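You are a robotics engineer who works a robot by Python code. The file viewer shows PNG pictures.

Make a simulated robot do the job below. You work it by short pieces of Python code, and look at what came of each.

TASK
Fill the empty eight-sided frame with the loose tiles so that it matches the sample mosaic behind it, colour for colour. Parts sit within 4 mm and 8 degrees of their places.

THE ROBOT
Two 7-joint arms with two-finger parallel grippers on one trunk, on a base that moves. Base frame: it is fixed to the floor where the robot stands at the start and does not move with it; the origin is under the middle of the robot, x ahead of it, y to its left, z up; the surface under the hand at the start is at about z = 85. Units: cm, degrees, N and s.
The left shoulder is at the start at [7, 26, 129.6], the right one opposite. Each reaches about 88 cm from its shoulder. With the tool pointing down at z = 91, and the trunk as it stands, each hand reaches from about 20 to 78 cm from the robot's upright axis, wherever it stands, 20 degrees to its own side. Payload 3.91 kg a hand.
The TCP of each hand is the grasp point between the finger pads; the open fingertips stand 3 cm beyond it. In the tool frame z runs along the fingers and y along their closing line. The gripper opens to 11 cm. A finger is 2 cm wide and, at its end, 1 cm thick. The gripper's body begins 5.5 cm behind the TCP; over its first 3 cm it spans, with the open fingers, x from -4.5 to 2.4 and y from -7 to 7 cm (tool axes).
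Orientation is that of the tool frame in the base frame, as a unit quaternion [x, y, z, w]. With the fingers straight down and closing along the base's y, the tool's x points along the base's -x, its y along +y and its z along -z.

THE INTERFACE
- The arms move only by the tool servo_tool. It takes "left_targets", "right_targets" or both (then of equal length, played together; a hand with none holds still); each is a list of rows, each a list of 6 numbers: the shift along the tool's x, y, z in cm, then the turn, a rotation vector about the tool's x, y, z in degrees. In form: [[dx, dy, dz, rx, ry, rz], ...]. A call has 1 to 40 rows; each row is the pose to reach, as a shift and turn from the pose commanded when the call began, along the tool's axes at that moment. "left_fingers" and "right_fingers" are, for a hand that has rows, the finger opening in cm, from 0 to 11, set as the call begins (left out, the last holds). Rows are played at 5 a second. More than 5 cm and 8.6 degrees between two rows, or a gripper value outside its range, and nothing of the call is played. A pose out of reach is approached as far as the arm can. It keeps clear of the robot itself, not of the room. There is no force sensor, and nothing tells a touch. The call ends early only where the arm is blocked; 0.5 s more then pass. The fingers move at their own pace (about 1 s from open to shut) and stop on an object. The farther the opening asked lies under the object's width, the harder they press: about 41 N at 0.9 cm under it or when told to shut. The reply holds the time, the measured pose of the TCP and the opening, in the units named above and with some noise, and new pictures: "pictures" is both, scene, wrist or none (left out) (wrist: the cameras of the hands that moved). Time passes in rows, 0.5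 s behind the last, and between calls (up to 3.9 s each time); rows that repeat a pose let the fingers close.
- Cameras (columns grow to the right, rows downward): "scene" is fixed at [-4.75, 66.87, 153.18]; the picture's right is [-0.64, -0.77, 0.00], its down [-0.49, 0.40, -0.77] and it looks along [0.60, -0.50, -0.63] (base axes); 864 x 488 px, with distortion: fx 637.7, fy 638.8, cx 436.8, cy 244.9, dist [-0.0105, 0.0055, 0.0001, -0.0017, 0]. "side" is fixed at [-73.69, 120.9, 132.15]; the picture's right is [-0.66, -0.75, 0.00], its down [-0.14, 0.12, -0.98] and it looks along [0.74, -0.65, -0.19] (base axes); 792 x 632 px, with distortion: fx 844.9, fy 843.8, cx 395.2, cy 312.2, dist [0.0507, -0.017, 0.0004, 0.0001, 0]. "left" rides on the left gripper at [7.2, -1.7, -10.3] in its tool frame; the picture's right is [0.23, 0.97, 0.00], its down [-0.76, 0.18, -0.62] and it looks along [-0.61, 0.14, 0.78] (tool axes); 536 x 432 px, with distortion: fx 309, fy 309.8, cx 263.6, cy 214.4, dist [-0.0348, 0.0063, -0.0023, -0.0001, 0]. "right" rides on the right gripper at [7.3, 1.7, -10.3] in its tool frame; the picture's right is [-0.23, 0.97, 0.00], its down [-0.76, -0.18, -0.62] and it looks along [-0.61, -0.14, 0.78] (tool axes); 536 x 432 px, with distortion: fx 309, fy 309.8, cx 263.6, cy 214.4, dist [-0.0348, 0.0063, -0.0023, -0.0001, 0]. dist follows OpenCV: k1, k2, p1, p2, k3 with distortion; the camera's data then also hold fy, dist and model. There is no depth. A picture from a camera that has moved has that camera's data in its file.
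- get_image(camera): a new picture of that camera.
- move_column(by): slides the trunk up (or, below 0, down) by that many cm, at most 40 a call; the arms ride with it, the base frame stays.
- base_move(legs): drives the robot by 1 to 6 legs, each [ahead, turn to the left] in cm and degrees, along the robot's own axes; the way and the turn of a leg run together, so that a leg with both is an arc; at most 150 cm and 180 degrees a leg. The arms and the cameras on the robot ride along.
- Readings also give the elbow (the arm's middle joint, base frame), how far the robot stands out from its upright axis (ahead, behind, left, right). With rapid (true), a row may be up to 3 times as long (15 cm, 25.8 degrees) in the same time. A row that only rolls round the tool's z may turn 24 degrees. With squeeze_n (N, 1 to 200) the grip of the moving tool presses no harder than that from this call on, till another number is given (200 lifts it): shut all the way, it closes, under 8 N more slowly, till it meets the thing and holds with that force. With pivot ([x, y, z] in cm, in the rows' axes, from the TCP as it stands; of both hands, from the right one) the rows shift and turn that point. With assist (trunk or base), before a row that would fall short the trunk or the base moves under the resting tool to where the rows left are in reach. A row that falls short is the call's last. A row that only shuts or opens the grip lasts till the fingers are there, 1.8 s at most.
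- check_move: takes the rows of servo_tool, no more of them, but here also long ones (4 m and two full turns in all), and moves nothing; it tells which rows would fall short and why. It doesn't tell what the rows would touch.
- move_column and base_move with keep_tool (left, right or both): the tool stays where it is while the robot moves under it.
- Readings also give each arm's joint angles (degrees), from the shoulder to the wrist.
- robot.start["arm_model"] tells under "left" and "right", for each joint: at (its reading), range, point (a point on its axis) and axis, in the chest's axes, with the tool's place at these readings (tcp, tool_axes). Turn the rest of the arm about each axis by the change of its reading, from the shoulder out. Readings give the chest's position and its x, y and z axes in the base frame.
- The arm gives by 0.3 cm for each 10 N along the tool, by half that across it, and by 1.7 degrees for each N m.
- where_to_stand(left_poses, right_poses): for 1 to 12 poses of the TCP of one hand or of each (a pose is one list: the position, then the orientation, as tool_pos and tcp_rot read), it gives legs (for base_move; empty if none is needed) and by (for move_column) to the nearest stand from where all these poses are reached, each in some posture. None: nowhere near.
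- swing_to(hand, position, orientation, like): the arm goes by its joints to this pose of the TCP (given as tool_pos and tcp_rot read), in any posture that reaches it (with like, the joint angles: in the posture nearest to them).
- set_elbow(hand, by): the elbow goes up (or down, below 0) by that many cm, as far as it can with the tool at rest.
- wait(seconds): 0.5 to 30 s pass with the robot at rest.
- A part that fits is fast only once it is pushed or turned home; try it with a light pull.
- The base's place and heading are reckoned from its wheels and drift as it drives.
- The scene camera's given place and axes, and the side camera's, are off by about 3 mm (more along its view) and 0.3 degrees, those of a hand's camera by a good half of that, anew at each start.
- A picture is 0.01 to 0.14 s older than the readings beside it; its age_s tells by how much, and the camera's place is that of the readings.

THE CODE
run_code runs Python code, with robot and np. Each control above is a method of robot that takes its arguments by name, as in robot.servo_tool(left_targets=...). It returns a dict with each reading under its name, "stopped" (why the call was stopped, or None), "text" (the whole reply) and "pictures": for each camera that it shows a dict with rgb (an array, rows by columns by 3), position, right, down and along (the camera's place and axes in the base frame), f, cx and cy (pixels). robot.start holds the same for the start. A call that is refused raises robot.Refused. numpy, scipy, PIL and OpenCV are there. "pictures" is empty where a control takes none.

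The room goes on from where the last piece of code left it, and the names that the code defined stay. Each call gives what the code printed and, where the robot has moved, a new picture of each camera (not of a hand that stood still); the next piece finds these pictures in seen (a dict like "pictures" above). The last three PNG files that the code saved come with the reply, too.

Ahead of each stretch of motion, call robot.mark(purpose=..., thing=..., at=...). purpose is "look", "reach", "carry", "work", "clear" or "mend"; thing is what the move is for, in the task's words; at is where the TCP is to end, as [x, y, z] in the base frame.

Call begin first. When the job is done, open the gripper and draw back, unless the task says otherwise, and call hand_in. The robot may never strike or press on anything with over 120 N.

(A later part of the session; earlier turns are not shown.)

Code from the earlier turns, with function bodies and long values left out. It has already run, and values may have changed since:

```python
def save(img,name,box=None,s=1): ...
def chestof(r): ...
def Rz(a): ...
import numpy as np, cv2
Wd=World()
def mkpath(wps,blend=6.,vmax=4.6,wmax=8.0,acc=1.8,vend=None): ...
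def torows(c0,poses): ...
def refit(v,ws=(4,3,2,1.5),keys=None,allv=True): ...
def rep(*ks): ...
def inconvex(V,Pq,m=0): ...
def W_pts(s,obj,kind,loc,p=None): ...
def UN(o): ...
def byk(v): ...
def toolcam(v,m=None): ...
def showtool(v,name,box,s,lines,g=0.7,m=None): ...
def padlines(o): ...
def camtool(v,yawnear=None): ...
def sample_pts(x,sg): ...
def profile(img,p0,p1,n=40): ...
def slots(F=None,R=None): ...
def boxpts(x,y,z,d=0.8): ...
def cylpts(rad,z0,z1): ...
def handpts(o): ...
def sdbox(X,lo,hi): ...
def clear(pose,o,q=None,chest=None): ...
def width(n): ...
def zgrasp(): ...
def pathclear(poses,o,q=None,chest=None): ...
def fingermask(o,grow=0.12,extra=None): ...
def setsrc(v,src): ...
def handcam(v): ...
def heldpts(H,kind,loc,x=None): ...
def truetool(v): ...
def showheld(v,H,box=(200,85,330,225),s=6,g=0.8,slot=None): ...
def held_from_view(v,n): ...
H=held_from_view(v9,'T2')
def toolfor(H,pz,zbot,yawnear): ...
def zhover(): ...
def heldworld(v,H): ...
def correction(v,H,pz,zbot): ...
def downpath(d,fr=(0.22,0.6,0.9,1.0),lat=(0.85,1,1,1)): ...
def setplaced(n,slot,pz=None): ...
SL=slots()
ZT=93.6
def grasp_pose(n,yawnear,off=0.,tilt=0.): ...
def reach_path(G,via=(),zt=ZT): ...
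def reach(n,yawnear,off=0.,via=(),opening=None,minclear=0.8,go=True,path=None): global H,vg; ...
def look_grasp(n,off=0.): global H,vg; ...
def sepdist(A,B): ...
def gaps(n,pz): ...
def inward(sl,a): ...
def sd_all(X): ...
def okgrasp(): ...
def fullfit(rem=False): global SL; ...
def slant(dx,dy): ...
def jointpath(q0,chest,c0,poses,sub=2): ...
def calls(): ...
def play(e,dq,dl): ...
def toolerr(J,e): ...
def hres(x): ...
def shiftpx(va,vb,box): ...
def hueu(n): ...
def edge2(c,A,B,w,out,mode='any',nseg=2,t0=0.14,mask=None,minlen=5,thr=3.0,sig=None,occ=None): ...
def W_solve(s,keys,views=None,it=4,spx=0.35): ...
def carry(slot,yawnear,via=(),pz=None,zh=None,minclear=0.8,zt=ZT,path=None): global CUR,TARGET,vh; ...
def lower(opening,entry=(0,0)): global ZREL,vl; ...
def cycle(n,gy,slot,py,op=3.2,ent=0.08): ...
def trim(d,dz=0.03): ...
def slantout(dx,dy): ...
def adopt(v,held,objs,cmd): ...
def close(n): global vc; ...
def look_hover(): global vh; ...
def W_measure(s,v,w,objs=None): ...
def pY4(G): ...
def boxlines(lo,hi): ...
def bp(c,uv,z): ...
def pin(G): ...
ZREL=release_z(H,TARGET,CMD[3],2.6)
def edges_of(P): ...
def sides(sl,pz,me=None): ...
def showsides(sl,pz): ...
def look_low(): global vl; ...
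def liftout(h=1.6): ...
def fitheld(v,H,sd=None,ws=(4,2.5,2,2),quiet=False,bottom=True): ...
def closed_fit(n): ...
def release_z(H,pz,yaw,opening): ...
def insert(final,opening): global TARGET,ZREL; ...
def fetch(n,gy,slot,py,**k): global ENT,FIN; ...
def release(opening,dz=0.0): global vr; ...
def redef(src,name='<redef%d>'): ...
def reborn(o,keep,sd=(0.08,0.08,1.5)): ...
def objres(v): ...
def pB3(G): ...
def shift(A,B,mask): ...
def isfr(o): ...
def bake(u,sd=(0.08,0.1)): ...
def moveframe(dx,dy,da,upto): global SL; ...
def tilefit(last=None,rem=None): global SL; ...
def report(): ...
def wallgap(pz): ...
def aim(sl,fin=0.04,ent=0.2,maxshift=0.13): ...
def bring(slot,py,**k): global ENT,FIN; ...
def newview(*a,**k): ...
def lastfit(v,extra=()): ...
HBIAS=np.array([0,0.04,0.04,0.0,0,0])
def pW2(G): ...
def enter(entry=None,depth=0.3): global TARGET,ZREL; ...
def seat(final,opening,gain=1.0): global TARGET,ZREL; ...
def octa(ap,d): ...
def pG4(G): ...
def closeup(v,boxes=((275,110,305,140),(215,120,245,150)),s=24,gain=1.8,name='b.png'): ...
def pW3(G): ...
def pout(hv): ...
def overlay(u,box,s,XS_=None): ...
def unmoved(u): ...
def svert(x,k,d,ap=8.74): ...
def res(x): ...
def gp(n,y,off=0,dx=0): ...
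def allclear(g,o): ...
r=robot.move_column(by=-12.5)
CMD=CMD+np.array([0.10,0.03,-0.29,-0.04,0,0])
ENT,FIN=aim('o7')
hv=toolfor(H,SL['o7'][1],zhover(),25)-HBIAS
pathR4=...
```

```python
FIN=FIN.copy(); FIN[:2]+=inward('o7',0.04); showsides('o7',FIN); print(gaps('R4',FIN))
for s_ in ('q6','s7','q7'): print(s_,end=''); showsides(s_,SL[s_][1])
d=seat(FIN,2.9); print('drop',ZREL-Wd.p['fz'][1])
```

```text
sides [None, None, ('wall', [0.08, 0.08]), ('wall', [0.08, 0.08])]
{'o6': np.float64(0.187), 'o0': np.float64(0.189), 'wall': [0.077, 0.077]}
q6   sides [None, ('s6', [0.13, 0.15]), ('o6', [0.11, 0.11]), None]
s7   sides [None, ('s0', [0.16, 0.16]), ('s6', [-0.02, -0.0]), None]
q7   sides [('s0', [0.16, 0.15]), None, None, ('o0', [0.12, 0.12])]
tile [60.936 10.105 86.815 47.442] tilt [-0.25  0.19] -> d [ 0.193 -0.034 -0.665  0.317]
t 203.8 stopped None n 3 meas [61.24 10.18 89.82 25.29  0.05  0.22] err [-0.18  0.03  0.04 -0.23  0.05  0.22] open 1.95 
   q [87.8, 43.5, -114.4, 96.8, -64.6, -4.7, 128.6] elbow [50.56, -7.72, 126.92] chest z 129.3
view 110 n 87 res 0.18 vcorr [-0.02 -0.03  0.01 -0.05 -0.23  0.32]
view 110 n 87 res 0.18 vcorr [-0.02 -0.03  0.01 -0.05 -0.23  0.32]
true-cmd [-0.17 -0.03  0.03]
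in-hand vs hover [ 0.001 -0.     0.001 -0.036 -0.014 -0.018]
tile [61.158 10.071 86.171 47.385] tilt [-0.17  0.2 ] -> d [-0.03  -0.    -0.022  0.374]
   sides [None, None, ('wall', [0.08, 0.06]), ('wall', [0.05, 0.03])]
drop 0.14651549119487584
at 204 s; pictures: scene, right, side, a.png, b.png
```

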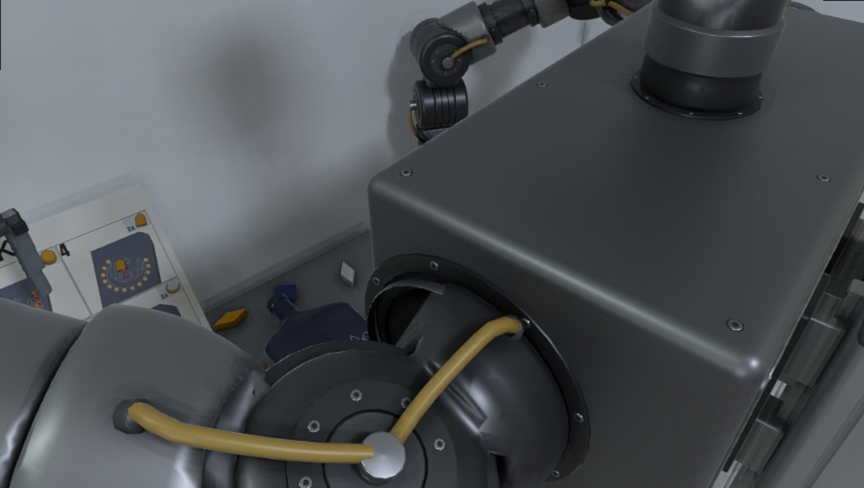

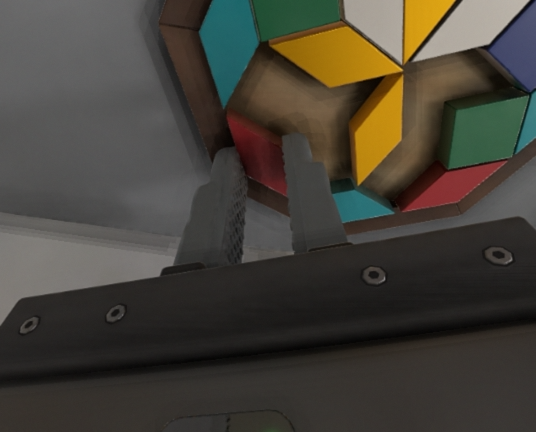

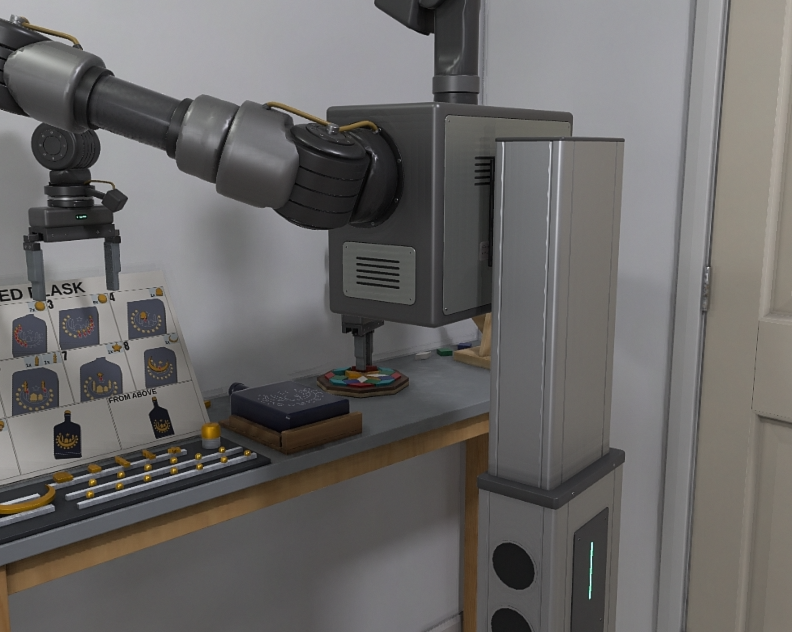

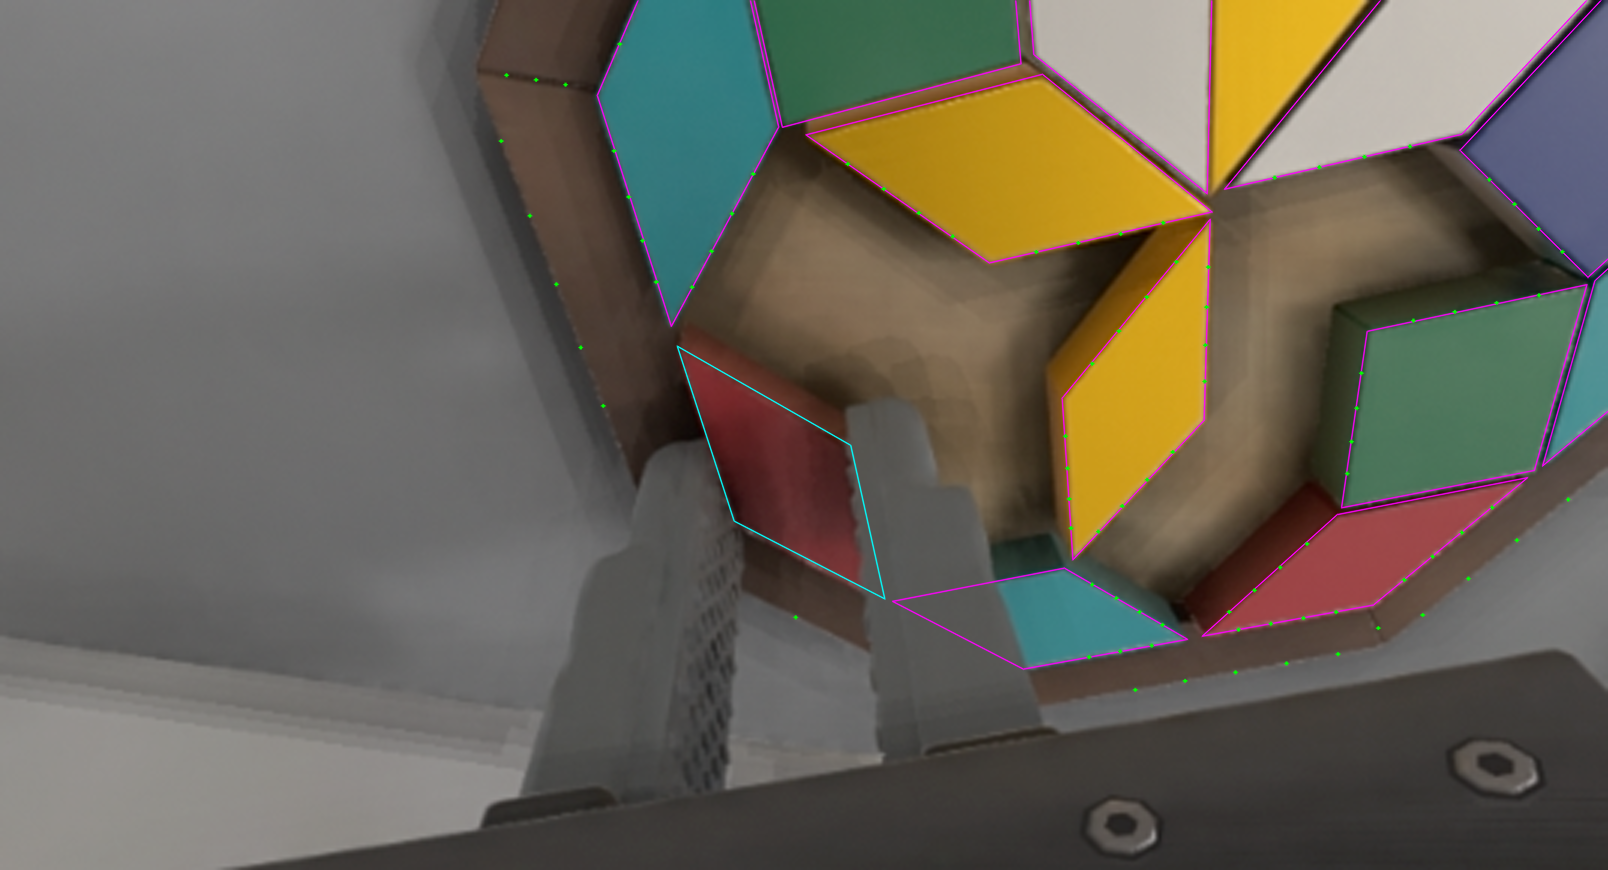

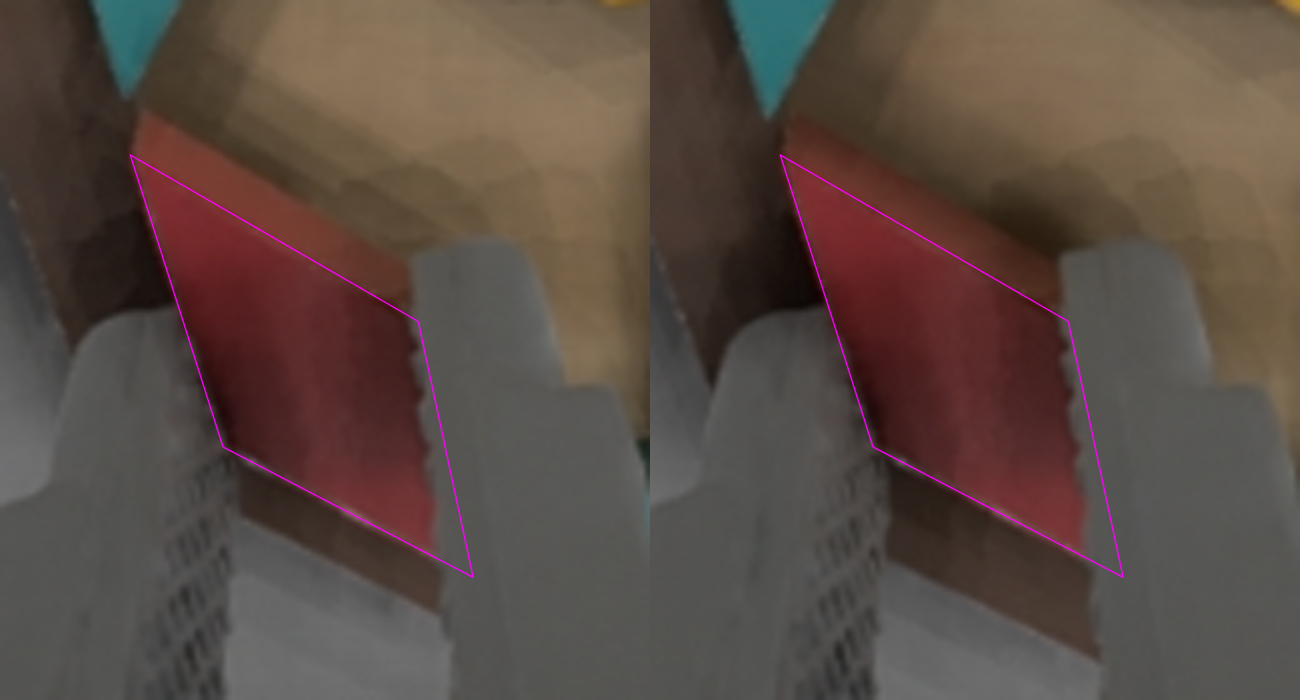

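```python
release(2.9)
print(gaps('R4',Wd.p['R4f']))
for s_ in ('q6','s7','q7'): print(s_,end=''); showsides(s_,SL[s_][1])
print(Wd.p['B4'])
for yaw in (-56,34,124):
  for off in (0,-0.3,0.3):
    for dx in (0,0.5,0.7):
        g=gp('B4',yaw,off,dx); print(yaw,off,dx,g[:4].round(1),allclear(g,2.91+1.15+2*abs(off)))
```

```text
t 204.6 stopped None n 1 meas [61.25 10.19 89.81 25.88 -0.06  0.25] err [-0.17  0.04  0.03  0.36 -0.06  0.25] open 2.84 
   q [87.8, 43.5, -114.4, 96.7, -64.6, -4.7, 128.1] elbow [50.56, -7.72, 126.92] chest z 129.3
view 111 n 85 res 0.22 vcorr [ 0.   -0.   -0.01  0.03 -0.33  0.34]
view 111 n 94 res 0.19 vcorr [-0.01 -0.01  0.    0.04 -0.27  0.37]
placed R4f o7 moved at release [-0.001  0.011  0.598] off slot [0.006 0.032 0.225]
   sides [None, None, ('wall', [0.06, 0.08]), ('wall', [0.05, 0.06])]
{'o6': np.float64(0.203), 'o0': np.float64(0.162), 'o7': np.float64(-2.042), 'wall': [0.052, 0.065]}
q6   sides [None, ('s6', [0.13, 0.15]), ('o6', [0.11, 0.11]), ('o7', [0.11, 0.1])]
s7   sides [None, ('s0', [0.16, 0.16]), ('s6', [-0.02, -0.0]), None]
q7   sides [('s0', [0.16, 0.15]), None, ('o7', [0.08, 0.07]), ('o0', [0.12, 0.12])]
[ 65.11 -24.34  33.46]
-56 0 0 [ 65.1 -24.3  88.9 -56.5] {'backwall': 0.94, 'sample': 1.96}
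-56 0 0.5 [ 64.8 -23.9  88.9 -56.5] {'backwall': 1.21, 'sample': 1.63, 'easel': 2.36}
-56 0 0.7 [ 64.7 -23.8  88.9 -56.5] {'backwall': 1.31, 'sample': 1.43, 'easel': 2.25}
-56 -0.3 0 [ 64.9 -24.5  88.9 -56.5] {'backwall': 1.2, 'sample': 1.67, 'easel': 2.13}
-56 -0.3 0.5 [ 64.6 -24.1  88.9 -56.5] {'backwall': 1.46, 'sample': 1.64, 'easel': 1.86}
-56 -0.3 0.7 [ 64.5 -23.9  88.9 -56.5] {'backwall': 1.57, 'sample': 1.45, 'easel': 1.75}
-56 0.3 0 [ 65.4 -24.2  88.9 -56.5] {'backwall': 0.69, 'sample': 2.14}
-56 0.3 0.5 [ 65.1 -23.8  88.9 -56.5] {'backwall': 0.95, 'sample': 1.66, 'easel': 2.36}
-56 0.3 0.7 [ 65.  -23.6  88.9 -56.5] {'backwall': 1.06, 'sample': 1.46, 'easel': 2.25}
34 0 0 [ 65.1 -24.3  88.9  33.5] {'backwall': 2.02, 'sample': -0.56}
34 0 0.5 [ 64.7 -24.6  88.9  33.5] {'backwall': 2.44, 'sample': -0.68}
34 0 0.7 [ 64.5 -24.7  88.9  33.5] {'sample': -0.62}
34 -0.3 0 [ 65.3 -24.6  88.9  33.5] {'backwall': 1.86, 'sample': -0.34}
34 -0.3 0.5 [ 64.9 -24.9  88.9  33.5] {'backwall': 2.28, 'sample': -0.46}
34 -0.3 0.7 [ 64.7 -25.   88.9  33.5] {'backwall': 2.45, 'sample': -0.42}
34 0.3 0 [ 64.9 -24.1  88.9  33.5] {'backwall': 2.17, 'sample': -0.75}
34 0.3 0.5 [ 64.5 -24.4  88.9  33.5] {'sample': -0.8, 'easel': 2.46}
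34 0.3 0.7 [ 64.4 -24.5  88.9  33.5] {'sample': -0.8, 'easel': 2.29}
124 0 0 [ 65.1 -24.3  88.9 123.5] {'backwall': 0.94, 'rightwall': 2.06, 'sample': 0.48}
124 0 0.5 [ 65.4 -24.8  88.9 123.5] {'backwall': 0.68, 'rightwall': 1.63, 'sample': 0.89}
124 0 0.7 [ 65.5 -24.9  88.9 123.5] {'backwall': 0.58, 'rightwall': 1.47, 'sample': 1.08}
124 -0.3 0 [ 65.4 -24.2  88.9 123.5] {'backwall': 0.69, 'rightwall': 2.22, 'sample': 0.68}
124 -0.3 0.5 [ 65.6 -24.6  88.9 123.5] {'backwall': 0.43, 'rightwall': 1.79, 'sample': 1.04}
124 -0.3 0.7 [ 65.7 -24.8  88.9 123.5] {'backwall': 0.32, 'rightwall': 1.63, 'sample': 1.2}
124 0.3 0 [ 64.9 -24.5  88.9 123.5] {'backwall': 1.2, 'rightwall': 1.9, 'sample': 0.32, 'easel': 2.13}
124 0.3 0.5 [ 65.1 -24.9  88.9 123.5] {'backwall': 0.94, 'rightwall': 1.47, 'sample': 0.8, 'easel': 2.41}
124 0.3 0.7 [ 65.2 -25.1  88.9 123.5] {'backwall': 0.83, 'rightwall': 1.31, 'sample': 1.0}
at 205 s; pictures: scene, right, side, c.png
```

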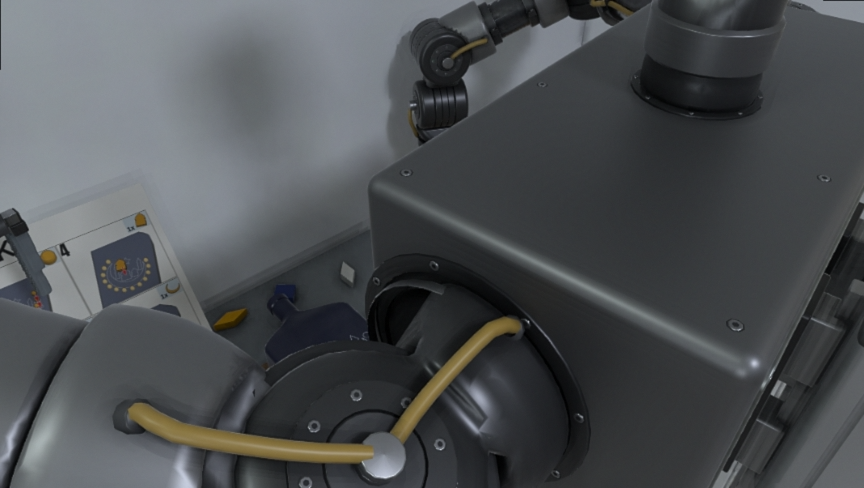

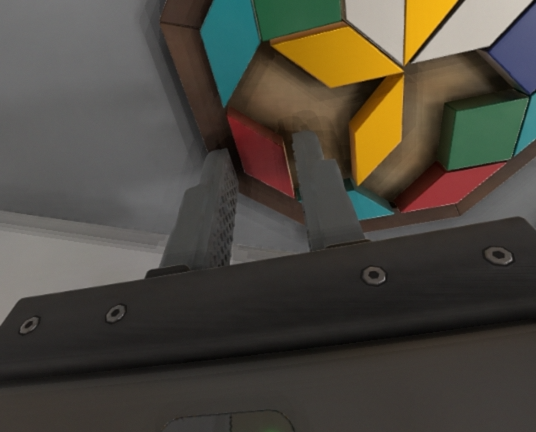

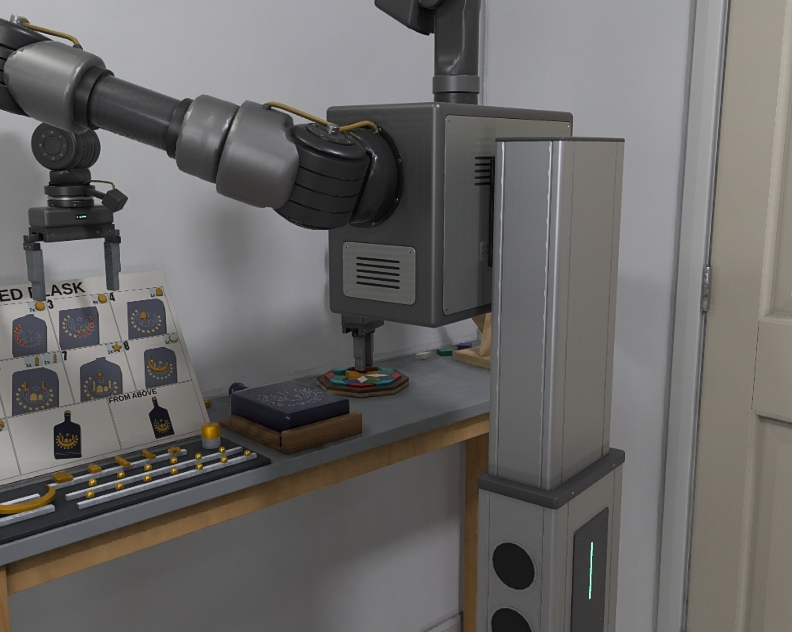

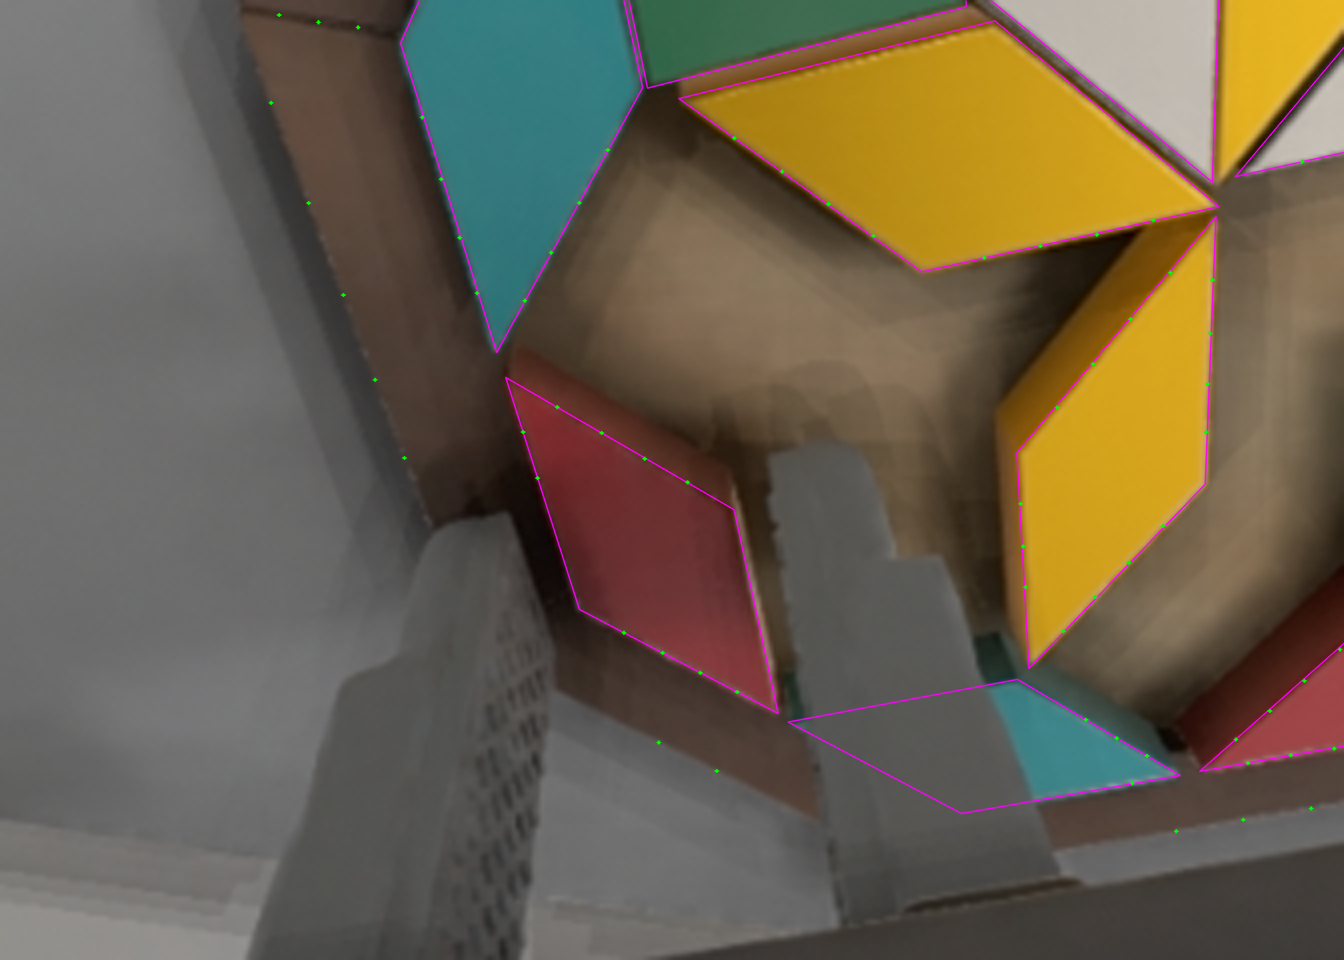

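```python
G=gp('B4',-56,-0.3,0.3); O=2.91+1.15+0.5; print(G)
for z in np.arange(104,88,-1.5): print(round(z,1),allclear(np.r_[G[:2],z,G[3:]],O))
def pathB4(G): return mkpath([CMD,np.r_[CMD[:2],ZT+1,CMD[3:]],[63.8,-7,98.5,0,0,0],[64.5,-20,99.8,-25,0,0],np.r_[G[:2],99.0,G[3:]],G],blend=[2.6,6,3,2.0],acc=1.7,vend=0.6)
p=pathB4(G); c_,mg,Q=pathclear(p,O)
for pp,qq in zip(p,Q): 
    c=clear(pp,O,qq[:7],chestof(r)); print(pp[:4].round(1),round(c[0],1),c[1],qq[:7].round(0))
print(robot.check_move(right_targets=torows(CMD,p))['text'])
```

```text
[ 64.7  -24.25  88.93 -56.54   0.     0.  ]
104.0 {'backwall': 1.36}
102.5 {'backwall': 1.36}
101.0 {'backwall': 1.36}
99.5 {'backwall': 1.36}
98.0 {'backwall': 1.36}
96.5 {'backwall': 1.36}
95.0 {'backwall': 1.36}
93.5 {'backwall': 1.36}
92.0 {'backwall': 1.36, 'sample': 2.26}
90.5 {'backwall': 1.36, 'sample': 1.89, 'easel': 2.03}
89.0 {'backwall': 1.36, 'sample': 1.67, 'easel': 2.01}
rows 19 clear 1.4 backwall @13 margins [69. 67. 31. 44.  8. 97. 22.] ikerr 0.00 qend [  81.   60. -114.   47.  -62.   18.  150.]
[61.4 10.1 90.7 25.5] 4.0 arm_backwall [  89.   44. -114.   97.  -65.   -4.  129.]
[61.4 10.  93.3 25.2] 4.1 arm_backwall [  92.   45. -113.  100.  -68.   -3.  130.]
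[61.9  6.7 95.4 20.4] 4.0 arm_backwall [  94.   49. -113.  100.  -70.   -1.  131.]
[62.5  2.3 96.4 13.9] 3.7 arm_backwall [  96.   54. -113.   97.  -71.    1.  131.]
[63.1 -2.1 97.4  7.3] 3.4 arm_backwall [  98.   58. -114.   94.  -72.    3.  130.]
[63.6 -6.5 98.2  0.2] 3.1 arm_backwall [  99.   61. -114.   89.  -74.    5.  129.]
[ 64.  -10.9  98.9  -7.6] 2.9 arm_backwall [ 100.   64. -115.   83.  -75.    6.  128.]
[ 64.2 -15.   99.3 -15.5] 2.6 sample [ 100.   65. -115.   76.  -75.    8.  128.]
[ 64.4 -18.9  99.7 -23.3] 1.5 sample [ 101.   66. -116.   69.  -76.   10.  128.]
[ 64.5 -20.8  99.6 -31.2] 1.9 sample [ 100.   66. -116.   64.  -76.   11.  131.]
[ 64.6 -21.9  99.4 -39.1] 2.0 backwall [  99.   66. -116.   61.  -76.   12.  137.]
[ 64.6 -22.9  99.2 -46.8] 1.6 backwall [  98.   65. -115.   58.  -76.   12.  142.]
[ 64.7 -23.8  99.1 -53.5] 1.4 backwall [  97.   65. -115.   55.  -76.   13.  146.]
[ 64.7 -24.3  96.5 -56.5] 1.4 backwall [  93.   64. -114.   53.  -73.   14.  149.]
[ 64.7 -24.3  93.8 -56.5] 1.4 backwall [  89.   63. -114.   52.  -69.   15.  149.]
[ 64.7 -24.3  91.7 -56.5] 1.4 backwall [  85.   62. -114.   50.  -66.   16.  150.]
[ 64.7 -24.3  90.2 -56.5] 1.4 backwall [  83.   61. -114.   48.  -64.   17.  150.]
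[ 64.7 -24.3  89.3 -56.5] 1.4 backwall [  81.   60. -114.   47.  -63.   18.  150.]
[ 64.7 -24.3  88.9 -56.5] 1.4 backwall [  81.   60. -114.   47.  -62.   18.  150.]
every row is in reach
at 205 s; pictures: scene, side
```

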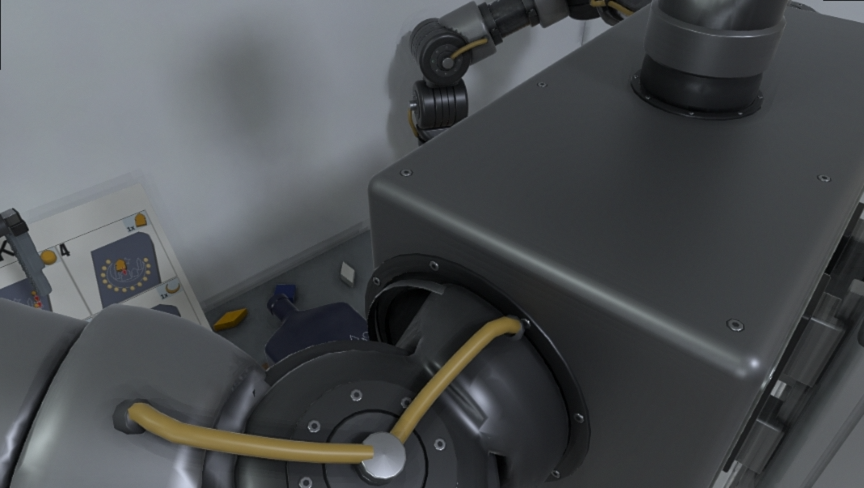

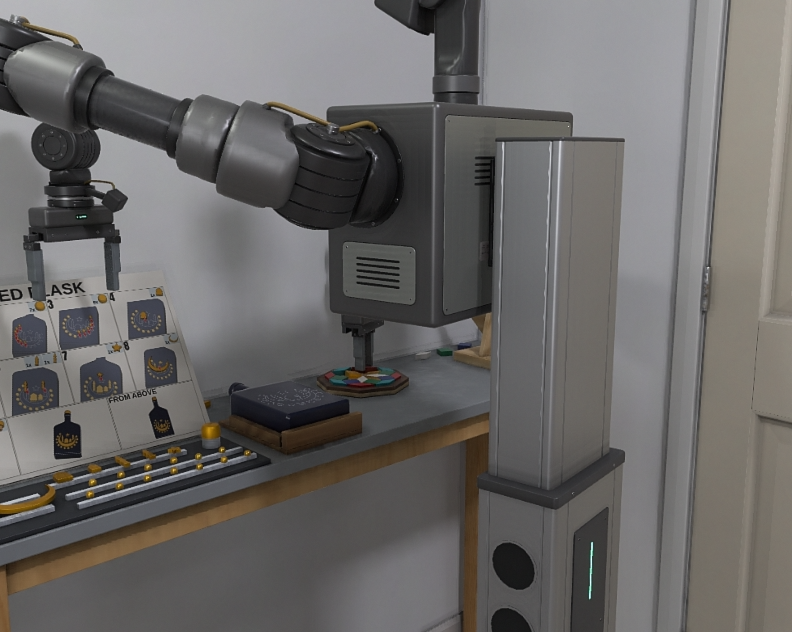

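```python
def pathB4(G):
    G=G.copy(); G[:2]-=(Rz(G[3])@[0.3,0,0])[:2]
    return mkpath([CMD,np.r_[CMD[:2],ZT+1,CMD[3:]],[64.0,-7,99,0,0,0],[65.0,-20,100.5,-25,0,0],np.r_[G[:2],99.3,G[3:]],G],blend=[2.6,6,3,2.0],acc=1.7,vend=0.6)
p=reach('B4',-56,off=-0.3,opening=O,path=pathB4,go=False)
print([round(clear(pp,O)[0],1) for pp in p])
ok=reach('B4',-56,off=-0.3,opening=O,path=pathB4,minclear=1.2)
Wd.show(vg,'a.png',(0,0,536,290),3)
```

```text
rows 19 clear 1.3 backwall @13 margins [69. 67. 31. 44.  7. 97. 22.] ikerr 0.00 qend [  81.   60. -114.   47.  -62.   18.  150.]
[np.float64(4.8), np.float64(4.8), np.float64(4.4), np.float64(3.9), np.float64(3.5), np.float64(3.2), np.float64(2.7), np.float64(2.4), np.float64(2.2), np.float64(2.0), np.float64(1.7), np.float64(1.5), np.float64(1.4), np.float64(1.3), np.float64(1.3), np.float64(1.3), np.float64(1.3), np.float64(1.3), np.float64(1.3)]
rows 19 clear 1.3 backwall @13 margins [69. 67. 31. 44.  7. 97. 22.] ikerr 0.00 qend [  81.   60. -114.   47.  -62.   18.  150.]
t 208.7 stopped None n 19 meas [ 64.6  -24.21  88.99 -56.46   0.16  -0.05] err [-0.12  0.1   0.09  0.13  0.16 -0.05] open 4.59 
   q [82.3, 60.5, -116.5, 47.9, -61.6, 18.6, 150.8] elbow [43.55, -17.09, 124.76] chest z 129.04
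view 112 n 20 res 0.54 vcorr [0.05 0.   0.02 0.01 0.04 0.04]
true-cmd [-0.05  0.11  0.08]
tile in hand before closing [ 0.365  0.296 -2.709] angle 0.35 tilt [-0.07 -0.1 ]
depth 0.29 NOT OK
at 209 s; pictures: scene, right, side, a.png
```

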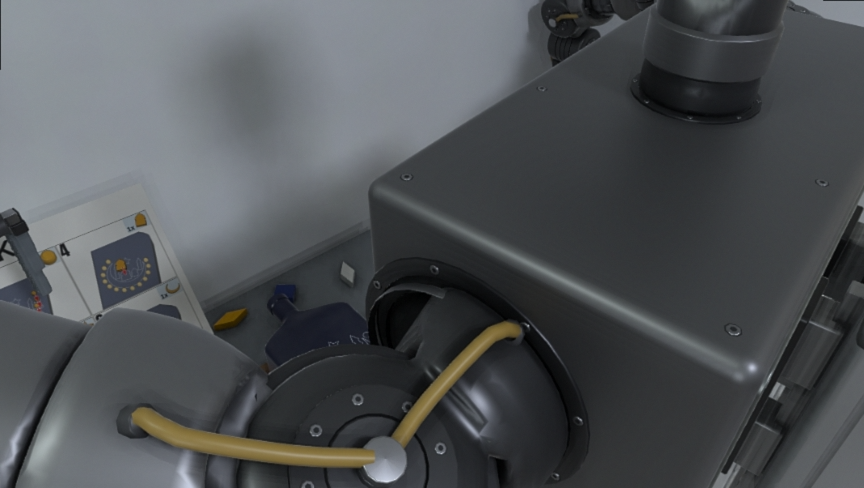

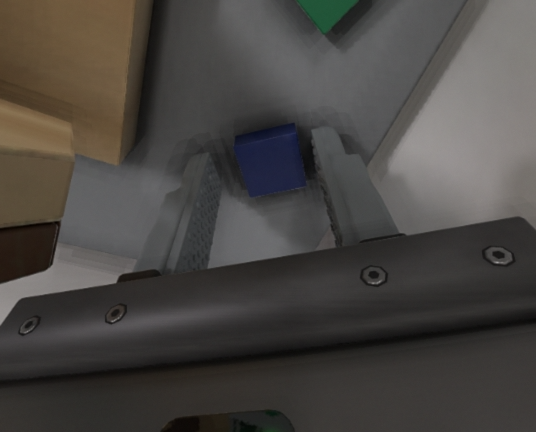

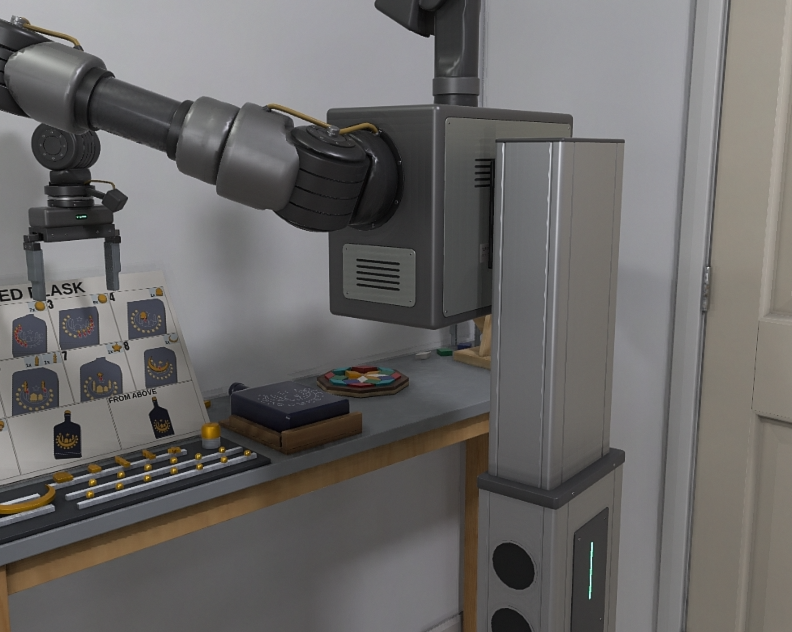

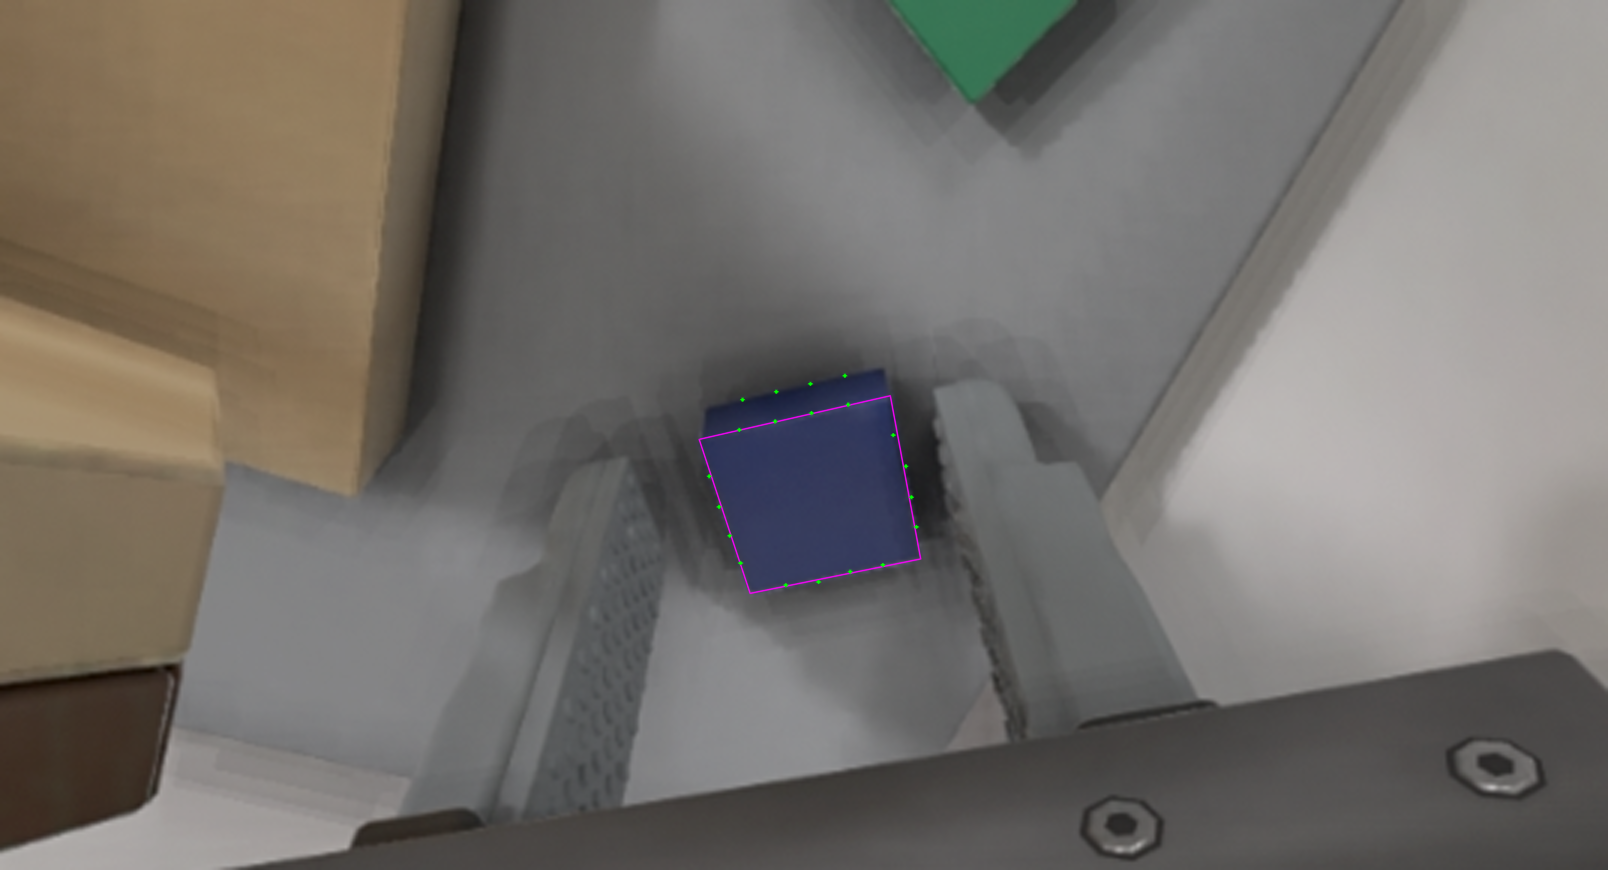

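```python
close('B4')
ENT,FIN=aim('q6'); print(SL['q6'],ENT,FIN); print([ (np.round(n,2),s) for n,s,g in sides('q6',SL['q6'][1])]); showsides('q6',ENT); showsides('q6',FIN); print(wallgap(FIN))
hv=toolfor(H,ENT,zhover(),70)-HBIAS; print(hv)
def pathB4c(hv): return mkpath([CMD,np.r_[CMD[:2],99.3,CMD[3:]],[65.0,-20,100.5,-25,0,0],[63.8,-8,99,5,0,0],np.r_[hv[:2],ZT+1.0,hv[3:]],hv],blend=[2.0,3,6,1.5],acc=1.7,vend=0.4)
p=pathB4c(hv); c_,mg,Q=pathclear(p,2.91)
for pp,qq in zip(p,Q): 
    c=clear(pp,2.91,qq[:7],chestof(r)); print(pp[:4].round(1),round(c[0],1),c[1],qq[:7].round(0))
print(robot.check_move(right_targets=torows(CMD,p))['text'])
save(showheld(vc,H,s=5),'b.png')
```

```text
t 209.5 stopped None n 1 meas [ 64.63 -24.21  88.98 -56.46   0.05  -0.1 ] err [-0.09  0.1   0.08  0.13  0.05 -0.1 ] open 2.82 
   q [82.3, 60.4, -116.5, 47.8, -61.6, 18.6, 150.7] elbow [43.55, -17.09, 124.76] chest z 129.04
settle while closing [0. 0. 0.] n 0 [] read dz -0.01
size says 0.01
mu [ 0.365  0.012 -2.702  0.     0.    -0.101]
held [ 0.349  0.012 -2.716 -0.001 -0.003 -0.074] n 23 rms 0.67
('B', array([ 58.36,   9.92, 340.26])) [ 58.37  10.01 340.16] [ 58.34   9.93 340.16]
[(array([0.34, 0.94]), None), (array([-0.94,  0.34]), 's6'), (array([-0.34, -0.94]), 'o6'), (array([ 0.94, -0.34]), 'o7')]
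   sides [None, ('s6', [0.12, 0.13]), ('o6', [0.2, 0.2]), ('o7', [0.13, 0.12])]
   sides [None, ('s6', [0.12, 0.13]), ('o6', [0.12, 0.12]), ('o7', [0.13, 0.12])]
(np.float64(0.09999999999999787), array([ 0.43, -0.9 ]))
[58.27  9.64 91.28 70.16  0.    0.  ]
rows 26 clear 1.3 backwall @0 margins [67. 69. 26. 35.  8. 97. 22.] ikerr 0.00 qend [  93.   46. -121.  106.  -62.   -5.   90.]
[ 64.7 -24.3  89.8 -56.6] 1.3 backwall [  84.   61. -117.   48.  -63.   18.  150.]
[ 64.7 -24.3  92.4 -56.6] 1.3 backwall [  88.   62. -117.   50.  -66.   17.  150.]
[ 64.7 -24.3  96.4 -56.6] 1.3 backwall [  94.   64. -117.   53.  -72.   15.  149.]
[ 64.8 -23.7  99.5 -52.1] 1.4 backwall [  99.   65. -118.   56.  -76.   14.  145.]
[ 64.8 -22.6  99.8 -44.3] 1.5 backwall [ 101.   65. -118.   59.  -76.   14.  140.]
[ 64.9 -21.6 100.1 -36.5] 1.8 backwall [ 102.   65. -119.   61.  -76.   13.  135.]
[ 65.  -20.5 100.4 -28.7] 2.1 arm_backwall [ 103.   65. -120.   64.  -76.   13.  129.]
[ 64.8 -18.3 100.3 -20.9] 2.3 arm_backwall [ 103.   65. -119.   69.  -76.   11.  126.]
[ 64.5 -15.2  99.9 -13.1] 2.5 backwall [ 103.   65. -119.   76.  -75.   10.  125.]
[ 64.2 -12.1  99.5  -5.2] 2.8 arm_backwall [ 103.   64. -119.   81.  -74.    8.  124.]
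[63.8 -9.2 99.1  2.6] 3.1 arm_backwall [ 103.   62. -118.   86.  -73.    7.  122.]
[63.3 -6.6 98.6 10.4] 3.5 arm_backwall [ 102.   61. -118.   90.  -72.    6.  119.]
[62.7 -4.4 98.1 18.2] 4.0 backwall [ 102.   60. -119.   94.  -71.    5.  116.]
[62.  -2.3 97.6 26. ] 4.6 arm_backwall [ 101.   59. -119.   97.  -70.    3.  113.]
[61.4 -0.2 97.1 33.6] 5.0 backwall [ 101.   57. -119.  100.  -69.    2.  109.]
[60.8  1.7 96.6 40.7] 5.2 backwall [ 100.   56. -119.  102.  -69.    1.  106.]
[60.2  3.4 96.2 47.1] 5.4 backwall [ 100.   54. -119.  104.  -68.    0.  103.]
[59.7  4.9 95.8 52.8] 5.6 backwall [  99.   52. -119.  106.  -67.   -0.  100.]
[59.3  6.3 95.4 57.9] 5.9 backwall [  99.   51. -119.  107.  -67.   -1.   98.]
[58.9  7.5 95.1 62.3] 6.1 backwall [  98.   49. -119.  108.  -66.   -2.   96.]
[58.6  8.5 94.9 66. ] 6.4 backwall [  98.   48. -120.  108.  -66.   -2.   94.]
[58.4  9.3 94.5 69.1] 6.6 backwall [  97.   47. -120.  109.  -65.   -3.   92.]
[58.3  9.6 93.2 70.2] 6.7 backwall [  96.   46. -120.  108.  -64.   -4.   91.]
[58.3  9.6 92.2 70.2] 6.7 backwall [  94.   46. -120.  107.  -63.   -5.   90.]
[58.3  9.6 91.5 70.2] 6.7 backwall [  94.   46. -120.  106.  -62.   -5.   90.]
[58.3  9.6 91.3 70.2] 6.7 backwall [  93.   46. -121.  106.  -62.   -5.   90.]
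every row is in reach
at 210 s; pictures: scene, right, side, b.png
```

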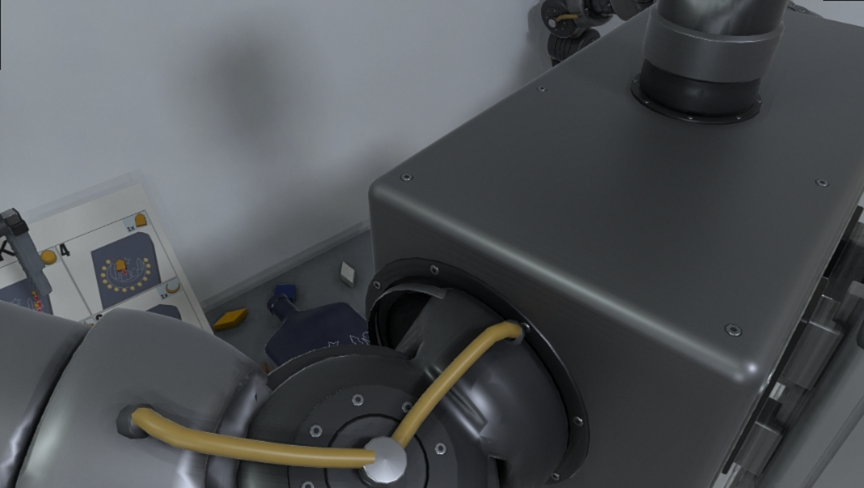

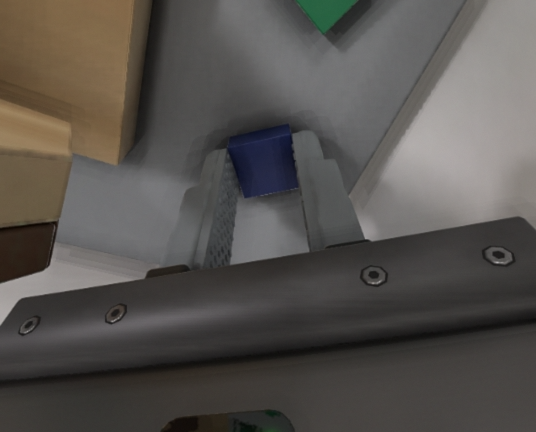

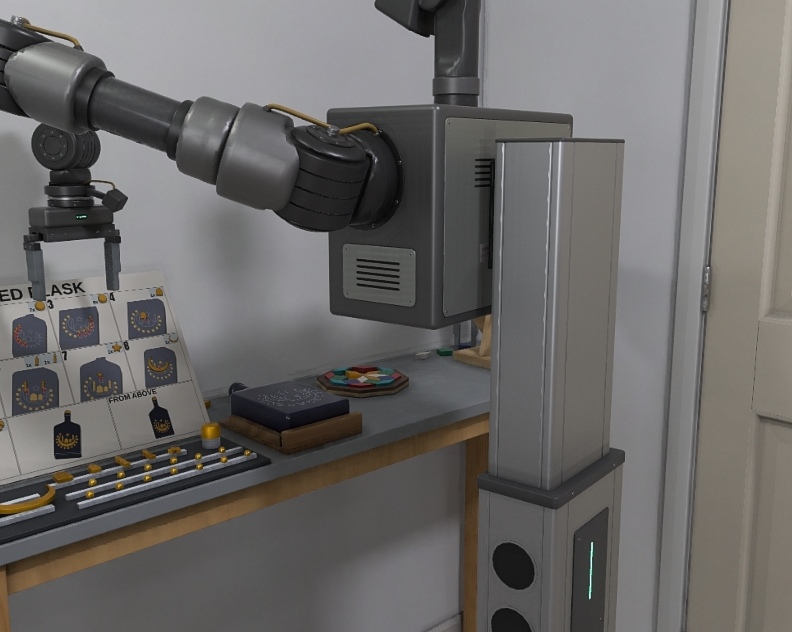

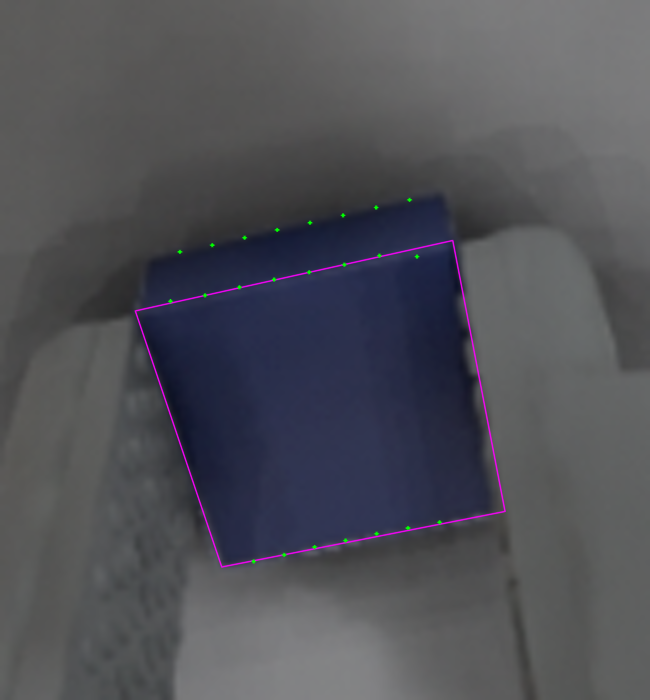

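```python
print(HBIAS); HBIAS=np.array([-0.12,0.02,0.04,0,0,0])
bring('q6',70,path=pathB4c,minclear=1.2)
```

```text
[0.   0.04 0.04 0.   0.   0.  ]
rows 26 clear 1.3 backwall @0 margins [67. 69. 26. 36.  8. 97. 22.] ikerr 0.00 qend [  93.   46. -121.  106.  -62.   -5.   89.]
t 215.1 stopped None n 26 meas [58.2   9.71 91.3  70.46 -0.05  0.32] err [-0.19  0.05  0.02  0.3  -0.05  0.32] open 2.82 
   q [92.3, 45.9, -119.1, 106.2, -63.0, -6.2, 89.3] elbow [49.55, -9.27, 128.89] chest z 129.28
view 114 n 62 res 0.26 vcorr [ 0.04 -0.06  0.07  0.09 -0.19  0.25]
held [ 0.38   0.012 -2.7   -0.154  0.021 -0.057] n 23 rms 0.88
in-hand change [ 0.031 -0.     0.016 -0.153]
true-cmd [-0.2   0.04 -0.09]
tile [58.323 10.035 87.36  70.037] tilt [-0.29  0.05] -> d [ 0.051 -0.027 -1.357  0.123]
   sides [('s6', [0.06, 0.07]), ('o6', [0.21, 0.21]), ('o7', [0.19, 0.17]), None]
   sides [None, ('s6', [0.12, 0.13]), ('o6', [0.2, 0.2]), ('o7', [0.13, 0.12])]
   sides [None, ('s6', [0.12, 0.13]), ('o6', [0.12, 0.12]), ('o7', [0.13, 0.12])]
at 215 s; pictures: scene, right, side, a.png, b.png
```

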